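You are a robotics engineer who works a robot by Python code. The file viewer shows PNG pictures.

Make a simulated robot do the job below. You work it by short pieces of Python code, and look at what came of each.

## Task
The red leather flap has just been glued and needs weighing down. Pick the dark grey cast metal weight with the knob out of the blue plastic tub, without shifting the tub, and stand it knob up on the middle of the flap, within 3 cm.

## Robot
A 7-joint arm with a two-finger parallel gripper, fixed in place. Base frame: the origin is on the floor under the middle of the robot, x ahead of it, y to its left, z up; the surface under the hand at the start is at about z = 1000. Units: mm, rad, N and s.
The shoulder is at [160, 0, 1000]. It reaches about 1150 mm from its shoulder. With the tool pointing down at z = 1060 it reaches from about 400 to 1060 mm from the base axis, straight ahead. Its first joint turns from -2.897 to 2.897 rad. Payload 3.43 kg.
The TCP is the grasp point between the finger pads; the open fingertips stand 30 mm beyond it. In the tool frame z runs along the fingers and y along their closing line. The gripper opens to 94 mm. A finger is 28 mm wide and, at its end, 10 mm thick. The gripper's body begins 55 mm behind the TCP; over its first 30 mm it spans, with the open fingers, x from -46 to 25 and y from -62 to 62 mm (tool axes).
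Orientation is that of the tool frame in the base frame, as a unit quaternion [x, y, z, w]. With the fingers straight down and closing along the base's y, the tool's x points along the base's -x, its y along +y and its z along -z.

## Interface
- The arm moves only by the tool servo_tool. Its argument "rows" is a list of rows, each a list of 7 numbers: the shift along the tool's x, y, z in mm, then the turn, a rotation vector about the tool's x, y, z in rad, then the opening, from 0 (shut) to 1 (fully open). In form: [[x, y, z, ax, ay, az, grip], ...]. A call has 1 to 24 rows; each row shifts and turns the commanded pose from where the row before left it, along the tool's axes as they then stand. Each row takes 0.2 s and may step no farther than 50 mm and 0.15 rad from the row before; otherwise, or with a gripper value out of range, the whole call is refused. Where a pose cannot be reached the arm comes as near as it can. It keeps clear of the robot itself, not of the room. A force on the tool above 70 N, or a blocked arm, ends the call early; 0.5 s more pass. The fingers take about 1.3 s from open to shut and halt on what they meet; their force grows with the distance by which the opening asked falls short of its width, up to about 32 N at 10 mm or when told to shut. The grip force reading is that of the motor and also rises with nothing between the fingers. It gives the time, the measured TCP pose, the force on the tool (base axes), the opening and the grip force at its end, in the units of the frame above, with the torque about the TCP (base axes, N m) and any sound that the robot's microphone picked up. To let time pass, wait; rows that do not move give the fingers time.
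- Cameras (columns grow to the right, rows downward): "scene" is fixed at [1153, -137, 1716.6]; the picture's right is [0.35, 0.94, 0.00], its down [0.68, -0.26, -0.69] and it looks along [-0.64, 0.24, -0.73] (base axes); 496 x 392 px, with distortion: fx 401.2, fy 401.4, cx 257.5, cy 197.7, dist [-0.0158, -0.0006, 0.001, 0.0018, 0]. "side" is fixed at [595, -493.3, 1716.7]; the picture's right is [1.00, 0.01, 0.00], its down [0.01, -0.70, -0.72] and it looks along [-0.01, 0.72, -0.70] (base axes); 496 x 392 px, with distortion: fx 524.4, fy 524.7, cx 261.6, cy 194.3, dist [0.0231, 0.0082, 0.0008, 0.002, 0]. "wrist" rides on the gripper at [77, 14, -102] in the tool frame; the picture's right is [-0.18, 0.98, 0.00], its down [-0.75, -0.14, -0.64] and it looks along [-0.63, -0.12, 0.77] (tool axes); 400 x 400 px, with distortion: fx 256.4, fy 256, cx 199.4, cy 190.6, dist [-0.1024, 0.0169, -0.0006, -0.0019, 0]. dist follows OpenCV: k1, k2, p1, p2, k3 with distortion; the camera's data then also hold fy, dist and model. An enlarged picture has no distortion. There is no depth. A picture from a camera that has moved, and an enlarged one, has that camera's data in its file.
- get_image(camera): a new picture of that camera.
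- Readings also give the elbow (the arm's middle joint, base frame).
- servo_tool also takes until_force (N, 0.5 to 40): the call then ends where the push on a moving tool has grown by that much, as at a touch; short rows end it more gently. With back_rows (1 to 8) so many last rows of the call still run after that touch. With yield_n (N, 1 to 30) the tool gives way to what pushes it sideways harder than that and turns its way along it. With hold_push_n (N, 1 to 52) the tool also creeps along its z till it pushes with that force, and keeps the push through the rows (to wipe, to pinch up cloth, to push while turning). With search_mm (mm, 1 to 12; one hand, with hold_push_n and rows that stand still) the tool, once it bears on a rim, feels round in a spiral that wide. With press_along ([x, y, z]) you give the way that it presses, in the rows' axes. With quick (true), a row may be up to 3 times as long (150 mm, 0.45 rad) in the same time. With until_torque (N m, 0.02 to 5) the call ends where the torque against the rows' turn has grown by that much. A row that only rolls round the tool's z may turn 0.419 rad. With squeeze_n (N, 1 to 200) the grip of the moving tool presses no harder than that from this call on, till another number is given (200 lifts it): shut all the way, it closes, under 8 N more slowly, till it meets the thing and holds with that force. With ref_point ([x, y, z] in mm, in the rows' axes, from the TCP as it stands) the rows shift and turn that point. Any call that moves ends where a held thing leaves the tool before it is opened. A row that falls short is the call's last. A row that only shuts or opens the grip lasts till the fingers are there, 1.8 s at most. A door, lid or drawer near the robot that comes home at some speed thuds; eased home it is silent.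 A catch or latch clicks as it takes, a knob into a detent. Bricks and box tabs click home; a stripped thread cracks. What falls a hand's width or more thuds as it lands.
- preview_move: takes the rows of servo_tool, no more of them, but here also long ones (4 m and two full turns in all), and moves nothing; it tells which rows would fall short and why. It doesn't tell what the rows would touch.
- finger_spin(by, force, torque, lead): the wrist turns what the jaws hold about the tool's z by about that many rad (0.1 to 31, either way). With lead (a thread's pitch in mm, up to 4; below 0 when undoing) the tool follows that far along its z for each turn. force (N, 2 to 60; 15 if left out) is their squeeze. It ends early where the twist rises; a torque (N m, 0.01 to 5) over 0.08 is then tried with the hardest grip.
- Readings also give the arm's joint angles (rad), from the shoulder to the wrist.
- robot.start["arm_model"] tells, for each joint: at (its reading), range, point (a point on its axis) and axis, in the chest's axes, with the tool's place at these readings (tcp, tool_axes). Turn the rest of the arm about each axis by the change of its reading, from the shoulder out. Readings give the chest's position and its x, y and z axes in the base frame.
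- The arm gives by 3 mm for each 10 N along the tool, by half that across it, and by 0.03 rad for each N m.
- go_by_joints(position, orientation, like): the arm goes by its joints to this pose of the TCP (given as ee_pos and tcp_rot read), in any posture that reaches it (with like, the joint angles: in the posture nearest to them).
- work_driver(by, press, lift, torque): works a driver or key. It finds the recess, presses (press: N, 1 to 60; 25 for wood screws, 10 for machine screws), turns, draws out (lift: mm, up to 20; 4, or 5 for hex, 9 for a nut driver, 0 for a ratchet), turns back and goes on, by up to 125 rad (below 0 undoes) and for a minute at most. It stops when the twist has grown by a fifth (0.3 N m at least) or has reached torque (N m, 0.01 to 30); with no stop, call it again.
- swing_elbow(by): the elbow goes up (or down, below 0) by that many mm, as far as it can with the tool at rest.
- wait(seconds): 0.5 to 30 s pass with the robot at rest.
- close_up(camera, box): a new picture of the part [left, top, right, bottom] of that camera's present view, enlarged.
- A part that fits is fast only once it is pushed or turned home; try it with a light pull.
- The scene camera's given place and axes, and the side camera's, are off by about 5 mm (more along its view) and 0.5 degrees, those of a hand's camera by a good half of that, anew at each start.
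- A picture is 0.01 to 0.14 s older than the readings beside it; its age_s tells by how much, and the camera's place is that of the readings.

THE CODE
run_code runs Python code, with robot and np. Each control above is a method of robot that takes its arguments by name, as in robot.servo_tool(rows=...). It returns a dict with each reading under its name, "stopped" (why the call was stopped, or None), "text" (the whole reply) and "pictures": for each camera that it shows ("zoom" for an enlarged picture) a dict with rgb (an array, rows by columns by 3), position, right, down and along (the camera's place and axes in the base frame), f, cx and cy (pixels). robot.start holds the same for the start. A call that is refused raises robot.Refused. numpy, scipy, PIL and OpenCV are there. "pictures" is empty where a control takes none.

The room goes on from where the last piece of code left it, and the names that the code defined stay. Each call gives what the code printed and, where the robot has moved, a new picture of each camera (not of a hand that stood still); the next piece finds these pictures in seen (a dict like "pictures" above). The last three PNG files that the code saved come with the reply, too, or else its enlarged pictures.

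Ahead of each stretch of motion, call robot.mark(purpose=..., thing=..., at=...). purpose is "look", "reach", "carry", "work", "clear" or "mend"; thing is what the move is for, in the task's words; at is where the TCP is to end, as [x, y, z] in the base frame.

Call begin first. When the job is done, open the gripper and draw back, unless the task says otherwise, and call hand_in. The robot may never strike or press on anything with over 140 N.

Request:
begin()

```text
The code runs in /workdir/runs/start0.
time_s: 0.0
ee_pos: [481.6, 77.4, 1234.2]
tcp_rot: [0.0, 1.0, 0.0, 0.0]
force: [-0.3, 0.6, -1.0]
torque: [0.02, -0.04, -0.01]
grip_width: 94.2
grasp_force: 0.1
joint angles: [-0.119, -0.311, 0.087, 2.08, 0.028, 1.37, 0.197]
elbow: [46.1, -10.0, 1488.1]
chest position: [160.0, -0.3, 998.0]
chest axes: [[1.0, 0.0, -0.0003], [0.0, 1.0, 0.0], [0.0003, 0.0, 1.0]]
at 0 s; pictures: scene, wrist, side
```

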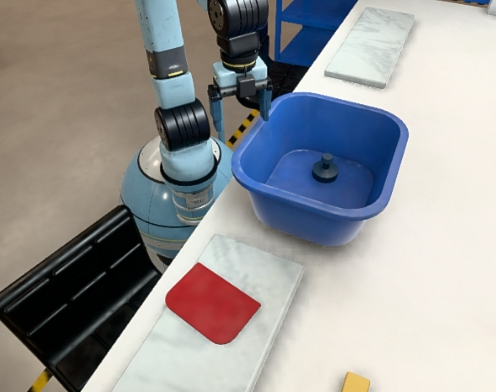

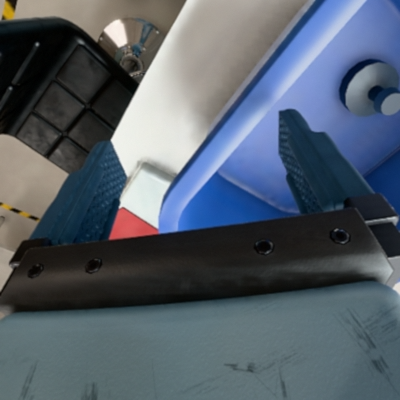

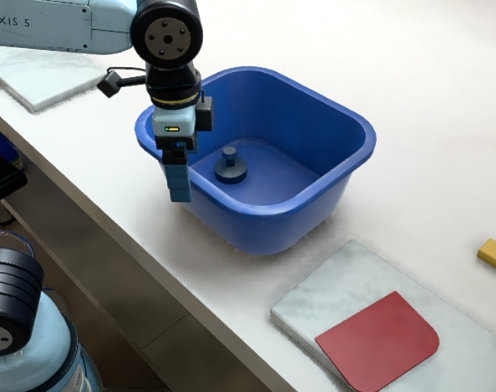

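```python
from PIL import Image
import cv2
print(robot.start.keys())
print(robot.start['arm_model'])
for k,v in robot.start['pictures'].items():
    print(k,{a:b for a,b in v.items() if a!='rgb'})
z1=robot.close_up(camera='scene',box=[290,135,360,195])['pictures']['zoom']
z2=robot.close_up(camera='side',box=[195,135,265,195])['pictures']['zoom']
z3=robot.close_up(camera='wrist',box=[310,40,400,130])['pictures']['zoom']
for z in (z1,z2,z3):
    print(z['rgb'].shape,{a:b for a,b in z.items() if a!='rgb'})
```

```text
dict_keys(['stopped', 'text', 'time_s', 'ee_pos', 'tcp_rot', 'force', 'torque', 'grip_width', 'grasp_force', 'joint angles', 'elbow', 'chest position', 'chest axes', 'pictures', 'arm_model'])
{'at': [-0.11833, -0.31015, 0.08796, 2.08043, 0.0274, 1.37026, 0.1967], 'range': [[-2.86234, 2.86234], [-1.46608, 2.05949], [-2.56563, 2.56563], [0.03491, 2.56563], [-2.86234, 2.86234], [-2.00713, 2.00713], [-3.00197, 3.00197]], 'point': [[-0.3, 0.0, -158.5], [-0.3, 0.0, 1.5], [-45.7, -5.4, 143.8], [-111.6, -9.4, 488.9], [32.4, 20.5, 502.8], [321.2, 78.0, 443.1], [321.2, 78.0, 373.1]], 'axis': [[0.0003, 0.0, -1.0], [-0.118, 0.993, 0.0], [-0.3034, -0.036, 0.9522], [-0.2006, 0.9793, -0.0269], [0.9612, 0.1914, -0.1988], [-0.1954, 0.9807, -0.0001], [0.0004, 0.0, -1.0]], 'slides': [False, False, False, False, False, False, False], 'tcp': [321.3, 78.0, 238.1], 'tool_axes': [[-1.0, 0.0, -0.0004], [0.0, 1.0, 0.0], [0.0004, 0.0, -1.0]]}
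scene {'position': array([1153. , -137. , 1716.6]), 'right': array([0.3528, 0.9357, 0.    ]), 'down': array([ 0.6791, -0.256 , -0.688 ]), 'along': array([-0.6437,  0.2427, -0.7257]), 'f': 401.2, 'cx': 257.5, 'cy': 197.7, 'fy': 401.4, 'dist': array([-0.0158, -0.0006,  0.001 ,  0.0018,  0.    ]), 'model': 'radial', 'age_s': 0.037}
wrist {'position': array([ 405.3,   92.1, 1335.9]), 'right': array([ 1.853e-01,  9.827e-01, -4.000e-04]), 'down': array([ 0.7535, -0.1418,  0.642 ]), 'along': array([ 0.6308, -0.1194, -0.7668]), 'f': 256.4, 'cx': 199.4, 'cy': 190.6, 'fy': 256.0, 'dist': array([-0.1024,  0.0169, -0.0006, -0.0019,  0.    ]), 'model': 'radial', 'age_s': 0.024}
side {'position': array([ 595. , -493.3, 1716.7]), 'right': array([1.    , 0.0073, 0.    ]), 'down': array([ 0.005 , -0.6956, -0.7184]), 'along': array([-0.0052,  0.7184, -0.6956]), 'f': 524.4, 'cx': 261.6, 'cy': 194.3, 'fy': 524.7, 'dist': array([0.0231, 0.0082, 0.0008, 0.002 , 0.    ]), 'model': 'radial', 'age_s': 0.038}
(388, 496, 3) {'position': array([1153. , -137. , 1716.6]), 'right': array([0.3528, 0.9357, 0.    ]), 'down': array([ 0.6791, -0.256 , -0.688 ]), 'along': array([-0.6437,  0.2427, -0.7257]), 'f': 2589.6, 'cx': -187.8, 'cy': 405.3, 'age_s': 0.037}
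(388, 496, 3) {'position': array([ 595. , -493.3, 1716.7]), 'right': array([1.    , 0.0073, 0.    ]), 'down': array([ 0.005 , -0.6956, -0.7184]), 'along': array([-0.0052,  0.7184, -0.6956]), 'f': 3391.2, 'cx': 452.1, 'cy': 383.5, 'age_s': 0.038}
(400, 400, 3) {'position': array([ 405.3,   92.1, 1335.9]), 'right': array([ 1.853e-01,  9.827e-01, -4.000e-04]), 'down': array([ 0.7535, -0.1418,  0.642 ]), 'along': array([ 0.6308, -0.1194, -0.7668]), 'f': 933.7, 'cx': -414.3, 'cy': 618.2, 'age_s': 0.024}
at 0 s; pictures: 002_zoom.png, 003_zoom.png, 004_zoom.png
```

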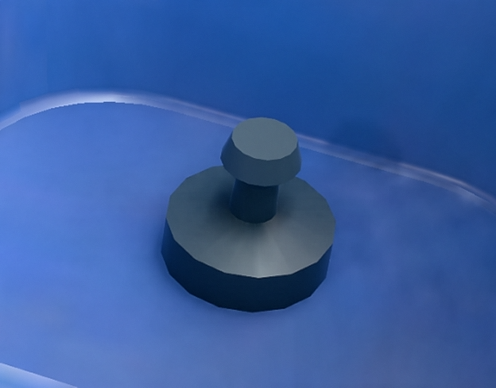

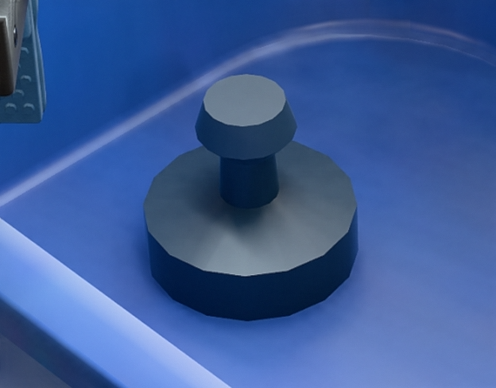

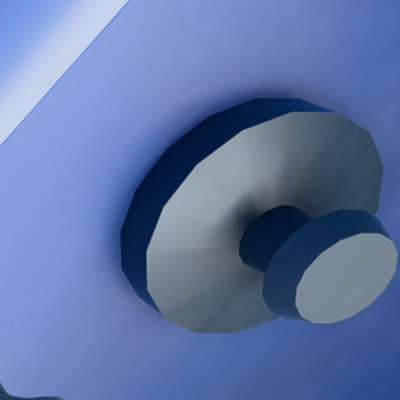

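```python
def ray(c,u,v):
    if 'dist' in c:
        K=np.array([[c['f'],0,c['cx']],[0,c['fy'],c['cy']],[0,0,1]])
        p=cv2.undistortPoints(np.array([[[u,v]]],float),K,np.array(c['dist']))[0,0]
    else:
        p=[(u-c['cx'])/c['f'],(v-c['cy'])/c['f']]
    d=p[0]*np.array(c['right'])+p[1]*np.array(c['down'])+np.array(c['along'])
    return np.array(c['position']),d/np.linalg.norm(d)
def tri(*rs):
    A=np.zeros((3,3));b=np.zeros(3)
    for o,d in rs:
        M=np.eye(3)-np.outer(d,d);A+=M;b+=M@o
    p=np.linalg.solve(A,b)
    return p,[round(float(np.linalg.norm(np.cross(p-o,d))),1) for o,d in rs]
def onz(r,z):
    o,d=r;return o+d*(z-o[2])/d[2]
def proj(c,P):
    P=np.atleast_2d(P)-c['position']
    X=np.stack([P@c['right'],P@c['down'],P@c['along']],1)
    K=np.array([[c['f'],0,c['cx']],[0,c.get('fy',c['f']),c['cy']],[0,0,1]])
    return cv2.projectPoints(X,np.zeros(3),np.zeros(3),K,np.array(c.get('dist',np.zeros(5))))[0][:,0]
np.set_printoptions(precision=1,suppress=True)
r=[ray(z1,264,138),ray(z2,244.5,99.5),ray(z3,346,278)]
print(tri(*r),tri(r[0],r[1]),tri(r[0],r[2]),tri(r[1],r[2]))
top=tri(*r)[0]
for z,w in ((z1,[65,81,46,170]),(z2,[82,102,57,213])):
    d=(top-z['position'])@z['along'];print([x*d/z['f'] for x in w])
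f1=robot.close_up(camera='scene',box=[150,245,290,355])['pictures']['zoom']
f2=robot.close_up(camera='side',box=[305,282,450,392])['pictures']['zoom']
t1=robot.close_up(camera='scene',box=[215,80,425,255])['pictures']['zoom']
```

```text
(array([ 529.7,  274.2, 1089.6]), [2.4, 1.2, 1.7]) (array([ 528.3,  276.7, 1088. ]), [1.4, 1.4]) (array([ 530.2,  274.3, 1090.3]), [2.0, 2.0]) (array([ 529.2,  271.1, 1091.1]), [0.1, 0.1])
[np.float64(23.996827251611144), np.float64(29.903738575084652), np.float64(16.982370054986344), np.float64(62.76093281190606)]
[np.float64(23.887846985011578), np.float64(29.71415112769733), np.float64(16.604966806654392), np.float64(62.050139119603244)]
at 0 s; pictures: 005_zoom.png, 006_zoom.png, 007_zoom.png
```

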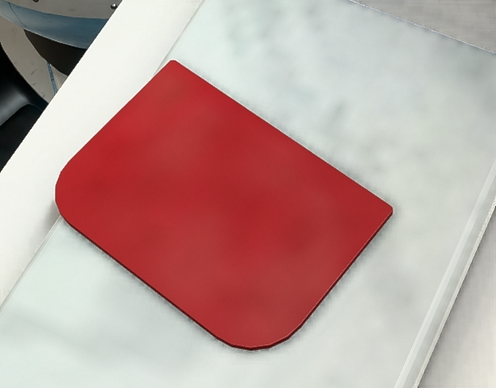

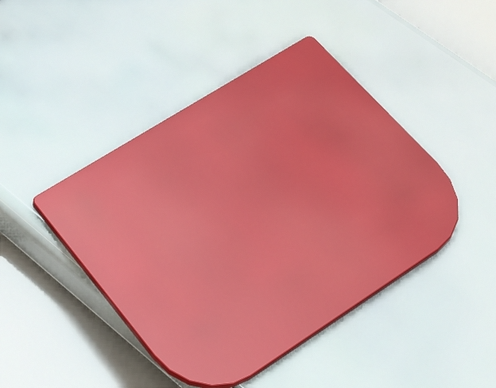

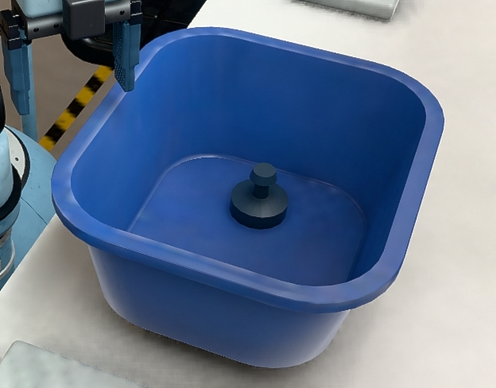

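```python
A=tri(ray(f1,172,59),ray(f2,32,199));B=tri(ray(f1,394,208),ray(f2,311,35))
print(A,B)
zf=(A[0][2]+B[0][2])/2
for c in (f1,f2):
    im=c['rgb'].astype(int);m=((im[...,0]-im[...,1])>45).astype(np.uint8)
    cs,_=cv2.findContours(m,cv2.RETR_EXTERNAL,cv2.CHAIN_APPROX_NONE);cc=max(cs,key=cv2.contourArea)[:,0]
    P=np.array([onz(ray(c,*p),zf) for p in cc])[:,:2].astype(np.float32)
    M=cv2.moments(P);print(M['m10']/M['m00'],M['m01']/M['m00'],cv2.minAreaRect(P))
# weight profile
def zat(c,u,v,axis,rad):
    o,d=ray(c,u,v);h=d[:2]/np.linalg.norm(d[:2])
    s=((axis[:2]-o[:2])@h-rad)/np.linalg.norm(d[:2]);return (o+s*d)[2]
for c,pts in ((z1,[(264,138,0),(260,185,15),(253,222,8.4),(248,277,31),(246,311,31)]),(z2,[(244.5,99.5,0),(247,159,15),(249,208,8.4),(252,275,31),(252,320,31)])):
    print([round(zat(c,u,v,top,r_),1) for u,v,r_ in pts])
t2=robot.close_up(camera='side',box=[125,55,385,265])['pictures']['zoom']
S=robot.start['pictures']
for k in S: Image.fromarray(S[k]['rgb']).resize((S[k]['rgb'].shape[1]*2,S[k]['rgb'].shape[0]*2),Image.LANCZOS).save(k+'2.png')
```

```text
(array([ 669.1,  -85. , 1028.3]), [0.1, 0.1]) (array([ 803.8,    2.2, 1026.8]), [0.3, 0.3])
765.6003884637674 -87.0604091053203 ((766.2481689453125, -87.84584045410156), (162.68345642089844, 111.64739227294922), 32.63280487060547)
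764.6523005464582 -87.37010946251911 ((765.3527221679688, -88.11913299560547), (161.17320251464844, 110.68426513671875), 32.65890884399414)
[np.float64(1091.9), np.float64(1082.1), np.float64(1057.7), np.float64(1050.6), np.float64(1033.2)]
[np.float64(1088.5), np.float64(1078.5), np.float64(1053.9), np.float64(1047.5), np.float64(1029.5)]
at 0 s; pictures: scene2.png, wrist2.png, side2.png
```

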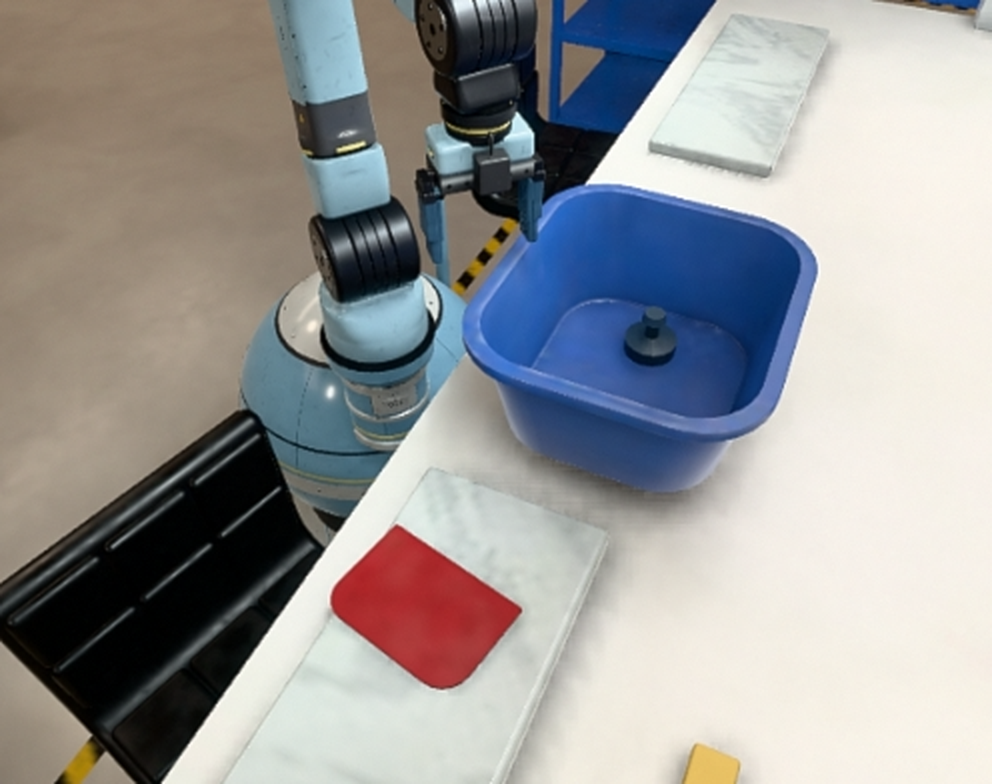

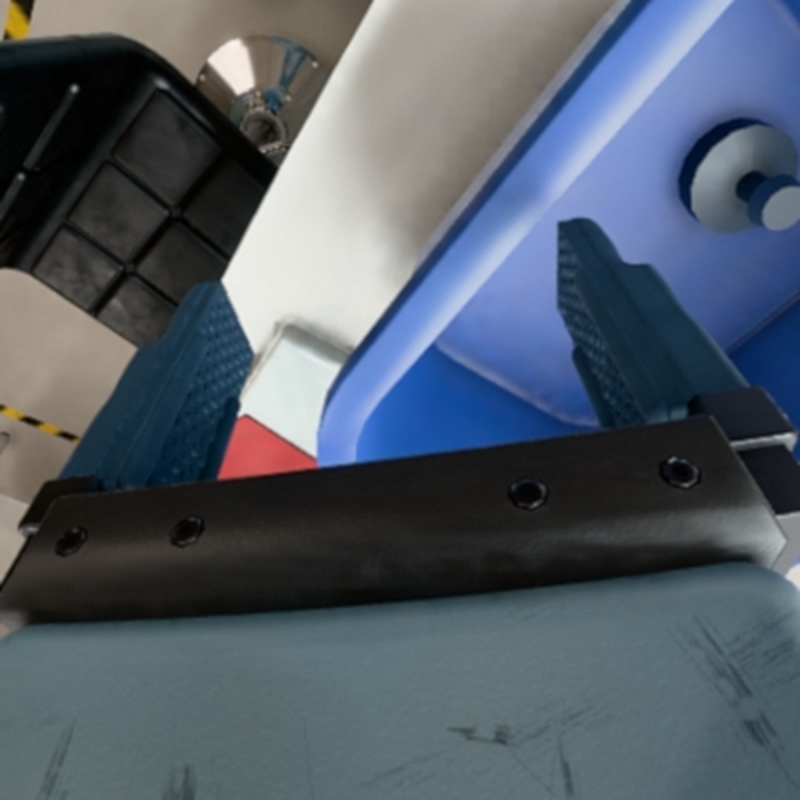

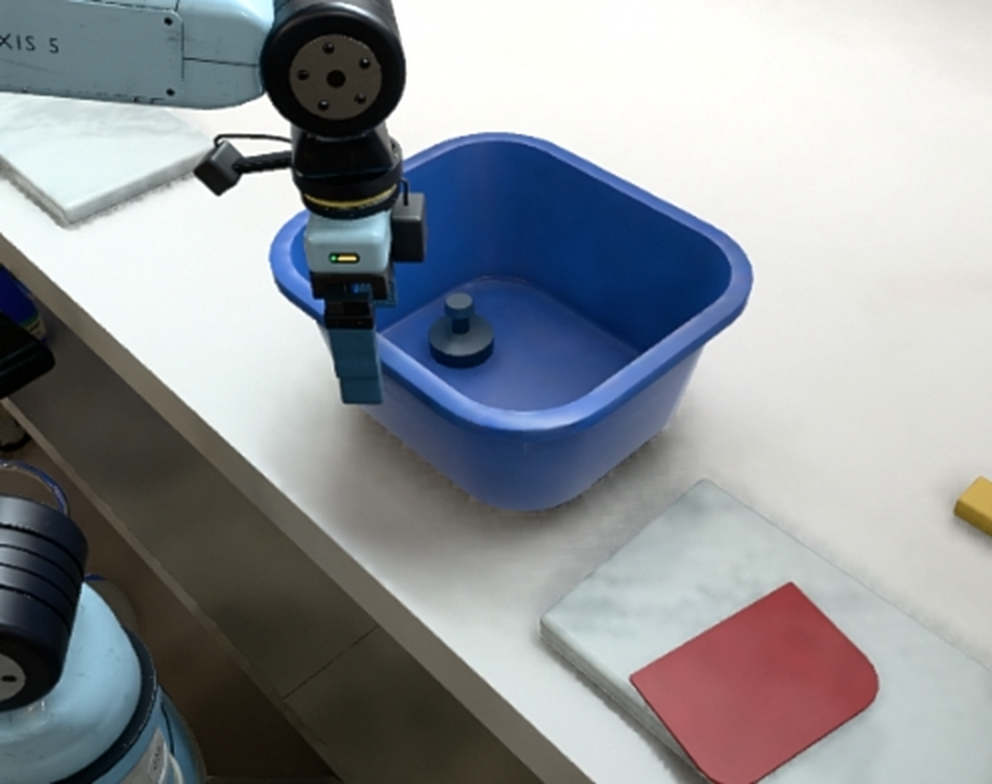

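```python
# inner rim edge points (2x pictures)
sc=[(478,325),(490,295),(520,250),(560,205),(590,192),(630,195),(700,210),(760,226),(790,245),(802,275),(785,330),(762,388),(740,410),(700,418),(660,411),(600,391),(540,371),(495,353)]
sd=[(415,165),(460,145),(495,140),(540,150),(600,180),(660,210),(715,240),(730,268),(715,300),(660,342),(600,385),(560,407),(520,412),(480,405),(430,370),(385,335)]
import matplotlib; matplotlib.use('Agg')
```

```text
Traceback (most recent call last):
  File "code4", line 5, in <module>
    import matplotlib; matplotlib.use('Agg')
    ^^^^^^^^^^^^^^^^^
ModuleNotFoundError: No module named 'matplotlib'
at 0 s; pictures: none, as the robot has not moved
```

```python
ims=[]
for z in (1150,1170,1190):
    im=np.full((500,500,3),255,np.uint8)
    for pts,c,col in ((sc,S['scene'],(255,0,0)),(sd,S['side'],(0,0,255))):
        P=np.array([onz(ray(c,u/2-.25,v/2-.25),z) for u,v in pts])
        Q=np.stack([P[:,0]-330,490-P[:,1]],1).astype(np.int32)
        cv2.polylines(im,[Q],False,col,1)
        if z==1170: print(P[:,:2].tolist() if False else P[:,:2].T)
    cv2.circle(im,(int(top[0]-330),int(490-top[1])),31,(0,0,0),1)
    ims.append(im)
Image.fromarray(np.hstack(ims)).save('rim.png')
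h=robot.close_up(camera='side',box=[85,40,245,210])['pictures']['zoom']
Image.fromarray(h['rgb']).resize((992,776),Image.LANCZOS).save('hand.png')
print({a:b for a,b in h.items() if a!='rgb'})
```

```text
[[560.9 519.9 456.4 388.5 375.1 398.6 457.7 511.8 556.1 607.9 678.3 740.8
  758.  753.7 733.1 690.3 645.5 606.3]
 [ 45.1  72.6 131.  208.9 254.8 298.1 362.5 412.  423.5 404.2 335.3 268.
  233.4 193.9 163.7 122.7  79.7  47.4]]
[[484.1 525.5 559.8 604.3 660.7 712.9 757.1 764.9 747.  697.5 648.3 617.8
  588.4 558.8 519.2 480.6]
 [380.  416.5 426.1 407.8 355.  306.  260.4 220.4 177.5 125.2  76.2  52.6
   47.2  54.2  91.8 132.1]]
{'position': array([ 595. , -493.3, 1716.7]), 'right': array([1., 0., 0.]), 'down': array([ 0. , -0.7, -0.7]), 'along': array([-0. ,  0.7, -0.7]), 'f': 1198.3, 'cx': 468.4, 'cy': 351.9, 'age_s': 0.038}
at 0 s; pictures: rim.png, hand.png
```

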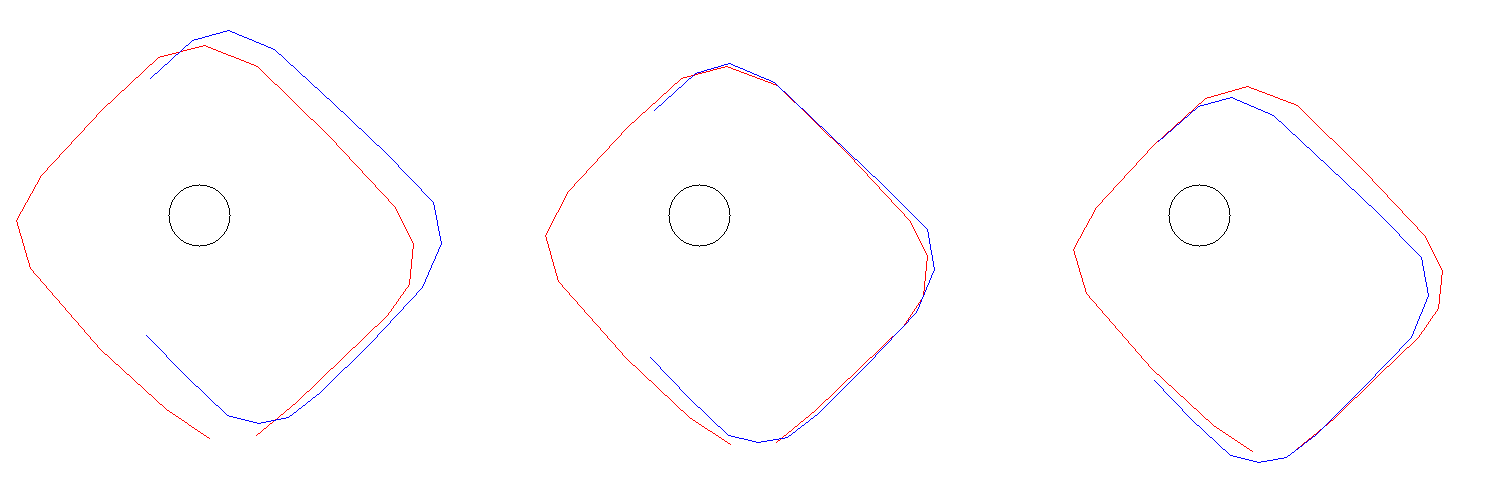

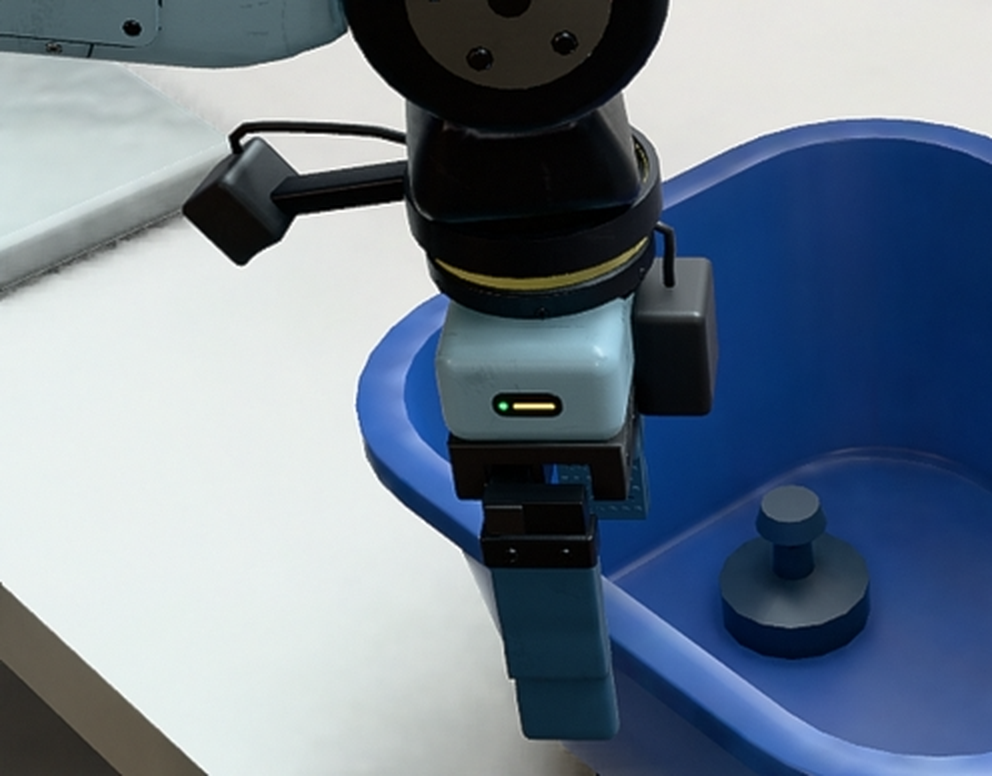

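```python
from scipy.spatial.transform import Rotation as R, Slerp
from scipy.interpolate import BSpline
def down(yaw): return R.from_euler('z',yaw,degrees=True)*R.from_quat([0,1,0,0])
def path(st,ctrl,Rend,g0,g1,n):
    p0=np.array(st['ee_pos'],float);R0=R.from_quat(st['tcp_rot'])
    C=np.array([p0]+[np.array(c,float) for c in ctrl]);k=min(2,len(C)-1)
    t=np.r_[[0]*k,np.linspace(0,1,len(C)-k+1),[1]*k]
    Q=BSpline(t,C,k)(np.linspace(0,1,500));L=np.r_[0,np.cumsum(np.linalg.norm(np.diff(Q,axis=0),axis=1))]
    u=(np.arange(n)+.5)/n;v=np.minimum(1,np.minimum(u,1-u)/.25);s=np.cumsum(v)/v.sum();s=np.clip(s,0,1)
    P=np.stack([np.interp(s*L[-1],L,Q[:,i]) for i in range(3)],1)
    Rs=Slerp([0,1],R.concatenate([R0,Rend]))(s)
    rows=[];p,Rc=p0,R0
    for i in range(n):
        rows.append([float(x) for x in (*Rc.inv().apply(P[i]-p),*(Rc.inv()*Rs[i]).as_rotvec(),g0+(g1-g0)*s[i])]);p,Rc=P[i],Rs[i]
    return rows,P
goal=[529.5,273,1145]
rows,P=path(robot.start,[[505,175,1242],[529.5,273,1232],goal],down(28),1,.65,12)
print(P);pv=robot.preview_move(rows=rows);print(pv['text'])
```

```text
[[ 482.8   82.2 1234.6]
 [ 486.2   96.6 1235.6]
 [ 492.   120.6 1237.2]
 [ 498.9  149.4 1238.4]
 [ 506.   178.2 1239. ]
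 [ 513.   207.1 1238.3]
 [ 520.1  235.5 1234.5]
 [ 525.7  257.8 1216.5]
 [ 528.4  268.7 1189.2]
 [ 529.3  272.3 1164.8]
 [ 529.5  273.  1149.9]
 [ 529.5  273.  1145. ]]
every row is in reach
at 0 s; pictures: scene, wrist, side
```

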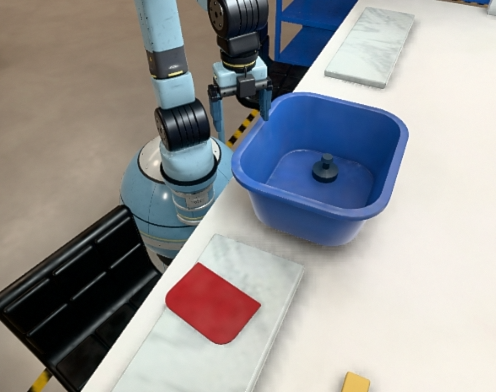

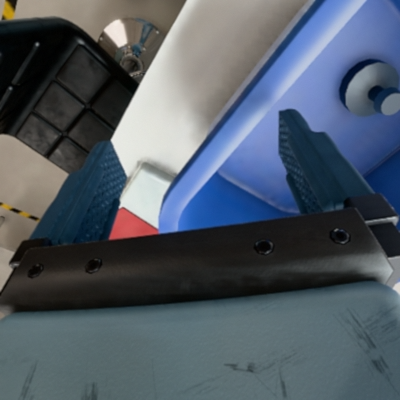

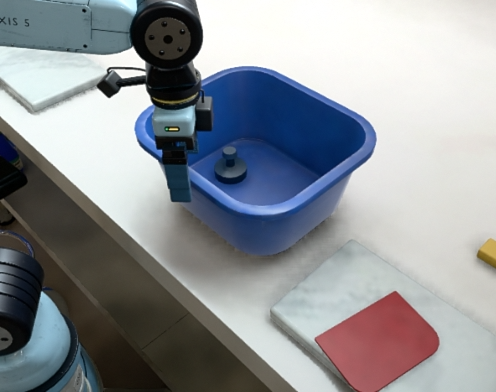

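```python
robot.mark(purpose='reach',thing='dark grey cast metal weight',at=goal)
st=robot.servo_tool(rows=rows);print(st['text'])
w=robot.get_image(camera='wrist')['pictures']['wrist']
uv=proj(w,top)[0];print(uv)
z4=robot.close_up(camera='wrist',box=[int(uv[0]-70),int(uv[1]-90),int(uv[0]+70),int(uv[1]+50)])['pictures']['zoom']
print(proj(z4,top))
```

```text
time_s: 3.5
ee_pos: [530.2, 273.1, 1148.8]
tcp_rot: [-0.239, 0.971, -0.001, -0.001]
force: [0.6, 0.3, 0.2]
torque: [0.06, -0.03, -0.04]
grip_width: 62.0
grasp_force: 0.0
joint angles: [-0.3, -0.003, 0.333, 2.0, 0.002, 1.148, 0.15]
elbow: [191.8, 23.6, 1496.7]
joints allow a turn about the tool's z of: [2.793, -3.142]
chest position: [160.0, -0.3, 998.0]
chest axes: [[1.0, 0.0, -0.0004], [0.0, 1.0, 0.0], [0.0004, 0.0, 1.0]]
[202.1 127.1]
[[198.7 263.3]]
at 4 s; pictures: scene, wrist, side, 014_zoom.png
```

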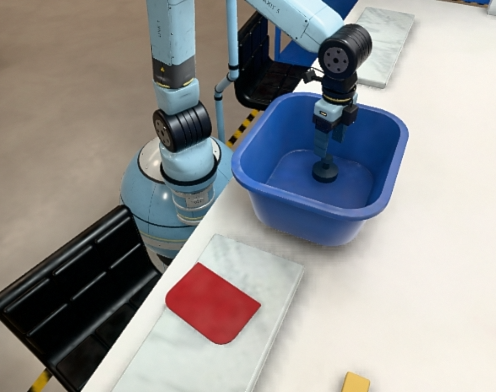

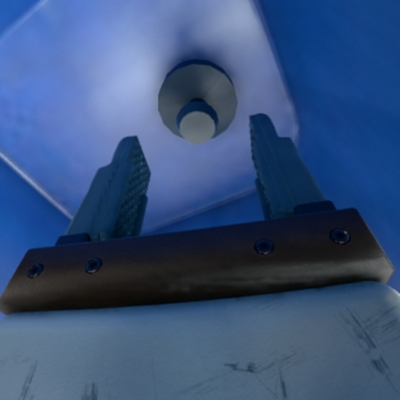

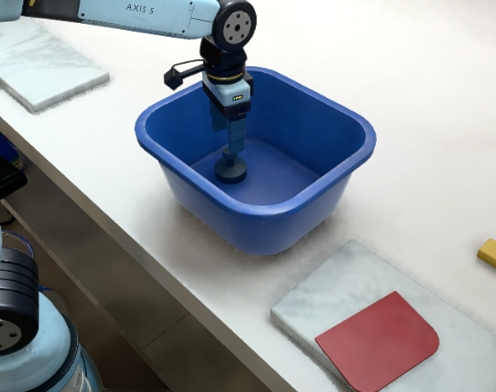

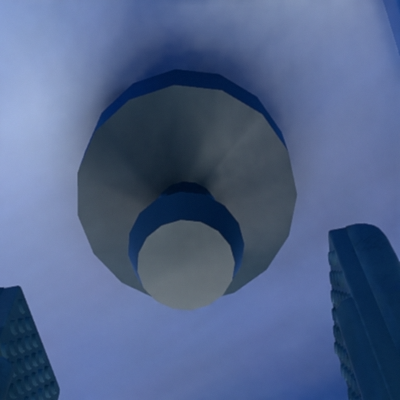

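```python
r4=ray(z4,186,264.5)
print(tri(*r,r4),tri(r[2],r4),onz(r4,1090))
print('range by size',24*z4['f']/97,(top-z4['position'])@z4['along'])
g=robot.get_image(camera='wrist');print(g['text'],g['pictures']['wrist']['position'])
Rc=R.from_quat(st['tcp_rot']);p=np.array(st['ee_pos'])
print(proj(z4,p+Rc.apply([[14,31,30],[14,-31,30],[0,31,30],[0,-31,30]])))
```

```text
(array([ 530. ,  272.7, 1090.7]), [3.2, 1.2, 1.0, 1.6]) (array([ 529.6,  271. , 1091.5]), [0.4, 0.4]) [ 530.7  271.2 1090. ]
range by size 172.03298969072162 173.00617372838536
taken [ 456.1  249.8 1250.2]
[[334.6 238.8]
 [ 36.1 290.6]
 [338.1 300.6]
 [ 56.5 346.5]]
at 4 s; pictures: none, as the robot has not moved
```

```python
goal=[530.4,271.3,1090]
rows,P=path(st,[goal],down(28),.65,.65,6)
robot.mark(purpose='reach',thing='dark grey cast metal weight',at=goal)
st=robot.servo_tool(rows=rows);print(st['text'])
if st['stopped'] is None and np.linalg.norm(st['force'])<4 and np.linalg.norm(np.array(st['ee_pos'])-goal)<6:
    st=robot.servo_tool(rows=[[0,0,0,0,0,0,0]]);print(st['text'])
z5=robot.close_up(camera='side',box=[185,110,285,200])['pictures']['zoom']
```

```text
time_s: 5.2
ee_pos: [530.7, 272.7, 1087.2]
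tcp_rot: [-0.244, 0.97, 0.003, 0.001]
force: [0.0, -0.2, -0.2]
torque: [0.03, 0.01, -0.02]
grip_width: 62.0
grasp_force: 0.0
joint angles: [-0.305, 0.042, 0.337, 2.098, -0.01, 1.0, 0.155]
elbow: [217.0, 33.1, 1497.3]
joints allow a turn about the tool's z of: [2.793, -3.142]
chest position: [160.0, -0.3, 998.0]
chest axes: [[1.0, 0.0, -0.0004], [0.0, 1.0, 0.0], [0.0004, 0.0, 1.0]]
time_s: 6.1
ee_pos: [530.5, 272.7, 1087.0]
tcp_rot: [-0.245, 0.969, 0.003, 0.001]
force: [1.8, -0.1, 1.1]
mean force: [0.64, -0.34, 0.39]
torque: [-0.01, -0.01, 0.02]
grip_width: 29.2
grasp_force: 31.4
joint angles: [-0.305, 0.042, 0.337, 2.1, -0.01, 1.0, 0.154]
elbow: [217.0, 33.1, 1497.3]
joints allow a turn about the tool's z of: [2.793, -3.142]
chest position: [160.1, -0.3, 997.9]
chest axes: [[1.0, 0.0, -0.0005], [0.0, 1.0, 0.0], [0.0005, 0.0, 1.0]]
at 6 s; pictures: scene, wrist, side, 019_zoom.png
```

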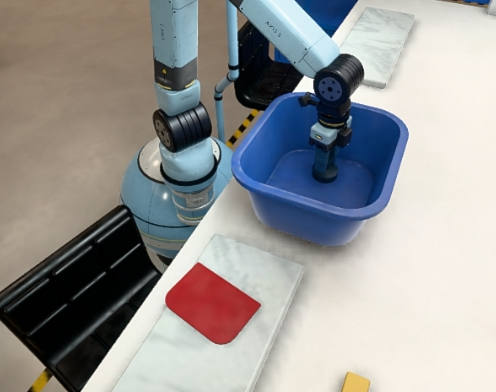

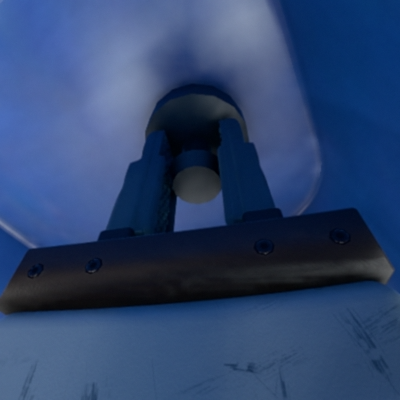

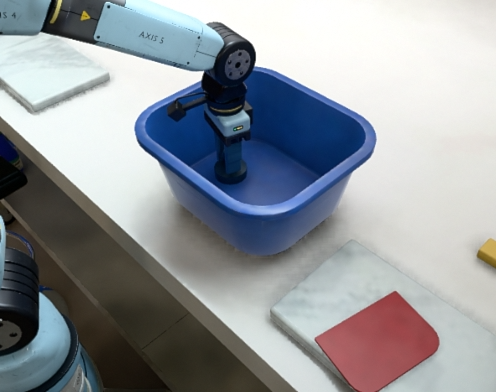

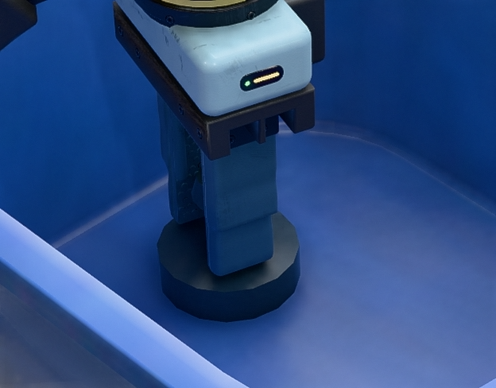

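```python
wg=robot.close_up(camera='wrist',box=[125,70,275,220])['pictures']['zoom']
goal=[765,-87.3,1104]
rows,P=path(st,[[531,272,1200],[560,228,1278],[690,28,1278],[765,-87.3,1215],goal],down(0),0,0,26)
print(P);print(robot.preview_move(rows=rows)['text'])
```

```text
[[ 530.5  272.7 1089.6]
 [ 530.6  272.6 1097.6]
 [ 530.8  272.3 1110.8]
 [ 531.3  271.6 1129.3]
 [ 532.3  270.  1153. ]
 [ 534.5  266.6 1181.8]
 [ 539.2  259.6 1215.1]
 [ 548.2  245.9 1245. ]
 [ 564.   221.7 1263.1]
 [ 582.1  194.  1272.1]
 [ 600.7  165.4 1276.4]
 [ 619.4  136.6 1277.9]
 [ 638.1  107.8 1277.7]
 [ 656.8   79.  1275.9]
 [ 675.5   50.4 1272.3]
 [ 693.9   22.  1266.3]
 [ 712.    -5.8 1257.5]
 [ 729.4  -32.6 1244.8]
 [ 744.5  -55.8 1224.7]
 [ 755.2  -72.3 1196.6]
 [ 760.8  -80.8 1169.5]
 [ 763.4  -84.9 1146.2]
 [ 764.5  -86.6 1127.8]
 [ 764.9  -87.2 1114.6]
 [ 765.   -87.3 1106.6]
 [ 765.   -87.3 1104. ]]
Traceback (most recent call last):
  File "code10", line 5, in <module>
    print(P);print(robot.preview_move(rows=rows)['text'])
                   ~~~~~~~~~~~~~~~~~~^^^^^^^^^^^
Refused: the rows must be a list of 1 to 24 entries
at 6 s; pictures: 021_zoom.png
```

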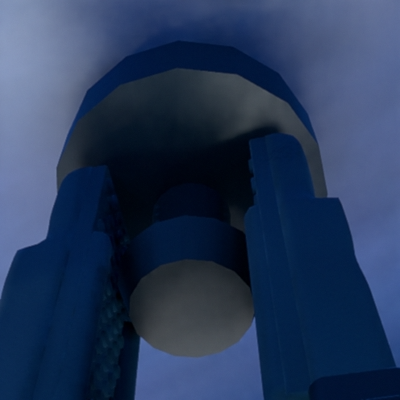

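```python
rows,P=path(st,[[531,272,1200],[560,228,1278],[690,28,1278],[765,-87.3,1215],goal],down(0),0,0,24)
pv=robot.preview_move(rows=rows)['text'];print(pv)
if 'every row is in reach' in pv:
    robot.mark(purpose='carry',thing='dark grey cast metal weight',at=goal)
    st=robot.servo_tool(rows=rows);print(st['text'])
    wg2=robot.close_up(camera='wrist',box=[125,70,275,220])['pictures']['zoom']
    f3=robot.close_up(camera='scene',box=[150,245,290,355])['pictures']['zoom']
    f4=robot.close_up(camera='side',box=[305,282,450,392])['pictures']['zoom']
```

```text
every row is in reach
time_s: 11.4
ee_pos: [765.5, -87.4, 1104.8]
tcp_rot: [0.0, 1.0, 0.0, -0.001]
force: [0.7, 0.6, -6.4]
torque: [0.0, 0.02, 0.01]
grip_width: 29.4
grasp_force: 31.9
joint angles: [0.099, 0.311, -0.056, 1.698, 0.017, 1.134, -0.161]
elbow: [354.7, -23.6, 1458.5]
joints allow a turn about the tool's z of: [4.189, -3.84]
chest position: [160.4, -0.3, 997.9]
chest axes: [[1.0, 0.0, -0.0008], [0.0, 1.0, 0.0], [0.0008, 0.0, 1.0]]
at 11 s; pictures: scene, wrist, side, 024_zoom.png, 025_zoom.png, 026_zoom.png
```

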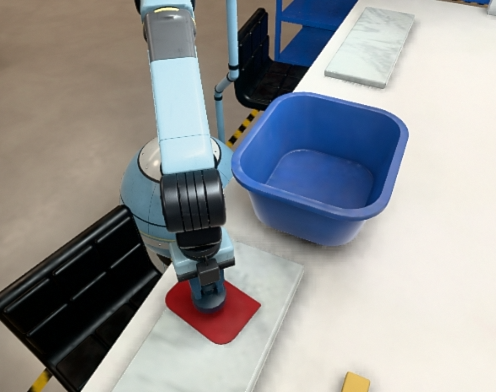

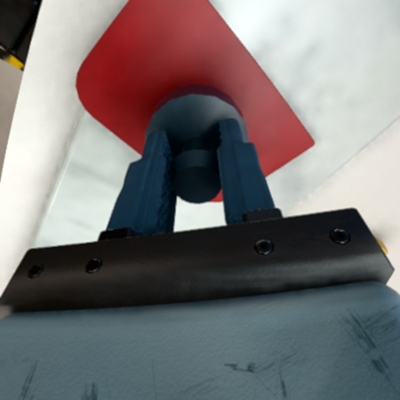

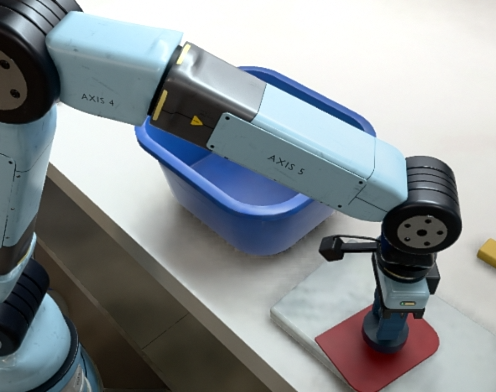

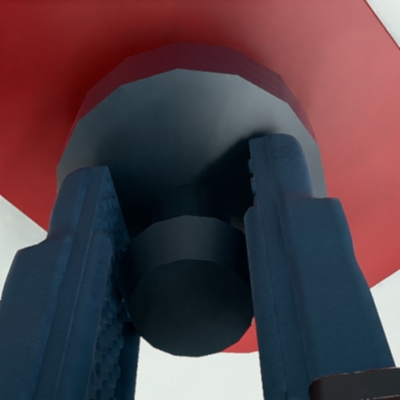

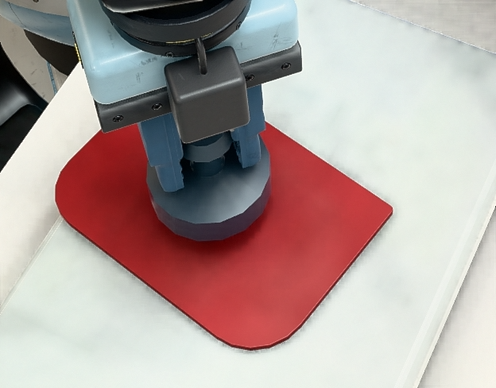

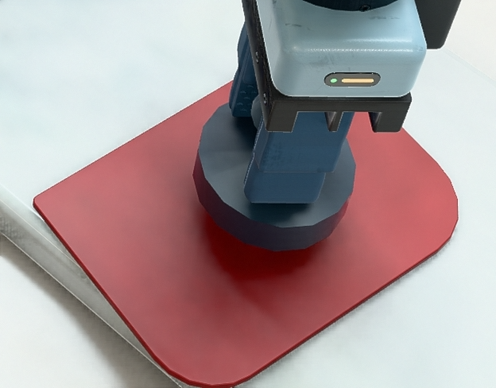

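```python
print('corner by wrist',onz(ray(seen['wrist'],315,144),zf),B[0])
robot.mark(purpose='carry',thing='dark grey cast metal weight',at=[765,-87.3,1083])
rows=[[0,0,d,0,0,0,0] for d in [4,5,4,3]+[2]*9]
st=robot.servo_tool(rows=rows,until_force=5);print(st['text'])
f4=robot.close_up(camera='side',box=[305,282,450,392])['pictures']['zoom']
```

```text
corner by wrist [ 803.1    0.3 1027.6] [ 803.8    2.2 1026.8]
time_s: 13.7
ee_pos: [764.4, -87.0, 1087.0]
tcp_rot: [0.0, 1.0, 0.0, -0.001]
force: [0.0, -1.0, -3.8]
torque: [0.08, 0.0, -0.03]
grip_width: 29.4
grasp_force: 31.8
joint angles: [0.099, 0.321, -0.056, 1.73, 0.019, 1.093, -0.161]
elbow: [357.6, -22.5, 1458.9]
joints allow a turn about the tool's z of: [4.014, -3.84]
chest position: [160.4, -0.3, 997.9]
chest axes: [[1.0, 0.0, -0.0008], [0.0, 1.0, 0.0], [0.0008, 0.0, 1.0]]
stopped in row 9: the force on the tool changed by as much as was asked; the commanded pose now lies on the row's line, as far along as the tool got
at 14 s; pictures: scene, wrist, side, 029_zoom.png
```

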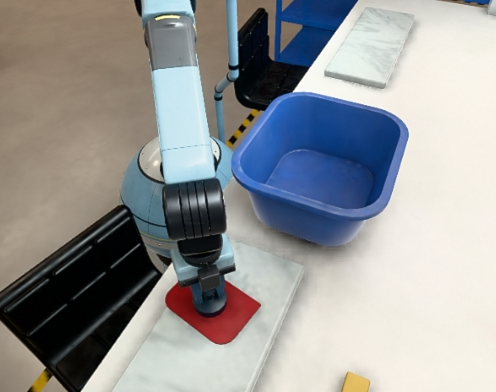

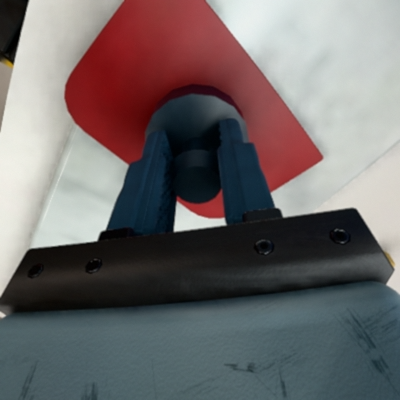

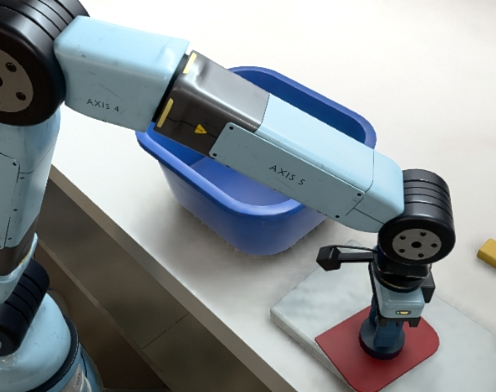

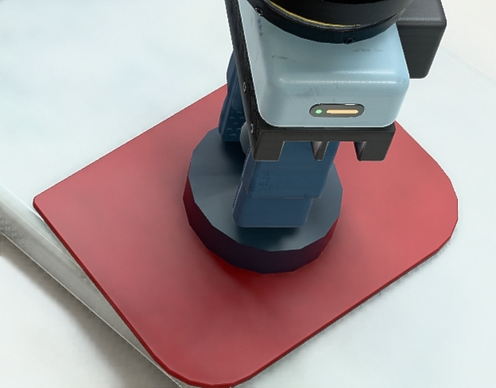

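```python
robot.mark(purpose='clear',thing='dark grey cast metal weight',at=[764.4,-87,1227])
rows=[[0,0,0,0,0,0,.65]]+[[0,0,-d,0,0,0,g] for d,g in zip([6,16,28,34,30,19,7],[.7,.8,.9,1,1,1,1])]
st=robot.servo_tool(rows=rows);print(st['text'])
f5=robot.close_up(camera='scene',box=[150,245,290,355])['pictures']['zoom']
f6=robot.close_up(camera='side',box=[305,282,450,392])['pictures']['zoom']
t3=robot.close_up(camera='scene',box=[215,80,425,255])['pictures']['zoom']
```

```text
time_s: 16.2
ee_pos: [764.3, -87.6, 1227.0]
tcp_rot: [0.0, 1.0, -0.001, 0.002]
force: [0.0, -1.1, 0.1]
torque: [0.0, 0.01, -0.02]
grip_width: 93.7
grasp_force: 0.0
joint angles: [0.098, 0.257, -0.056, 1.496, 0.012, 1.386, -0.154]
elbow: [327.5, -19.1, 1471.3]
joints allow a turn about the tool's z of: [3.316, -2.967]
chest position: [160.2, -0.3, 997.9]
chest axes: [[1.0, 0.0, -0.0006], [0.0, 1.0, 0.0], [0.0006, 0.0, 1.0]]
at 16 s; pictures: scene, wrist, side, 032_zoom.png, 033_zoom.png, 034_zoom.png
```

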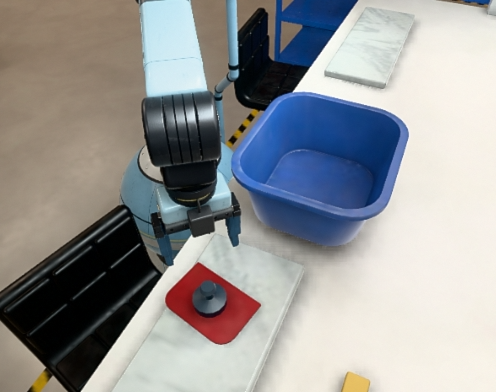

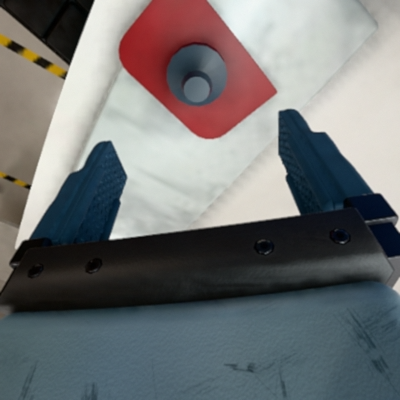

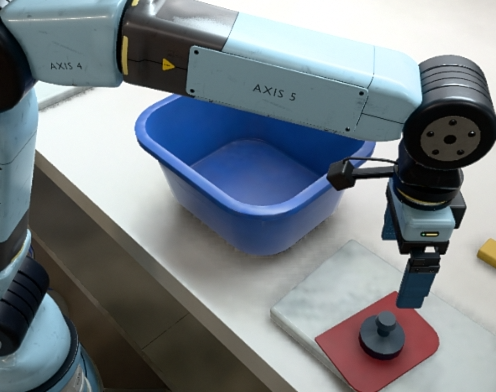

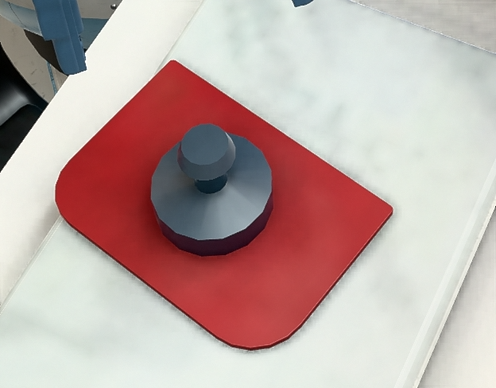

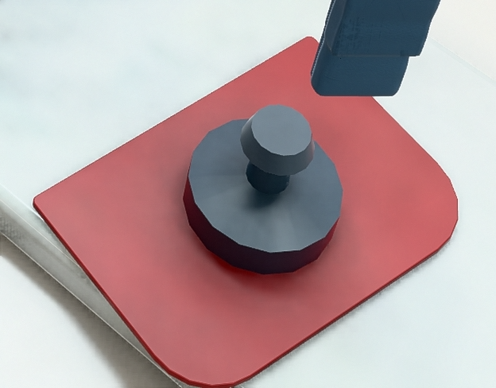

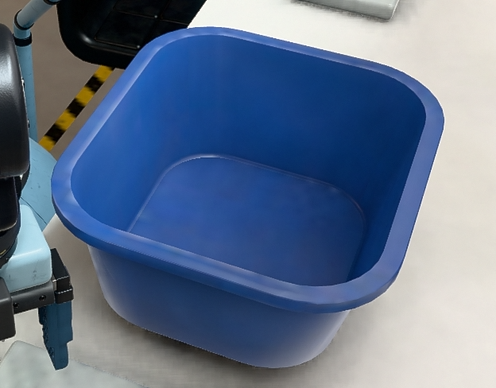

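```python
k=tri(ray(f5,204.5,145),ray(f6,281,130));print(k,'offset',np.linalg.norm(k[0][:2]-[765.1,-87.2]))
for t in (t1,t3):
    im=t['rgb'].astype(int);m=(im[...,2]-im[...,0])>35;m[:,:170]=False
    print([np.where(m[y])[0].max() for y in (60,120,200,280)],[(np.where(m[:,x])[0].max()) for x in (200,260,370)])
```

```text
(array([ 765.9,  -87.1, 1085.4]), [0.2, 0.2]) offset 0.8218180124134243
[np.int64(365), np.int64(443), np.int64(421), np.int64(393)] [np.int64(346), np.int64(364), np.int64(300)]
[np.int64(366), np.int64(443), np.int64(421), np.int64(393)] [np.int64(346), np.int64(362), np.int64(300)]
at 16 s; pictures: none, as the robot has not moved
```

Request:
hand_in()

```text
Handed in.
```

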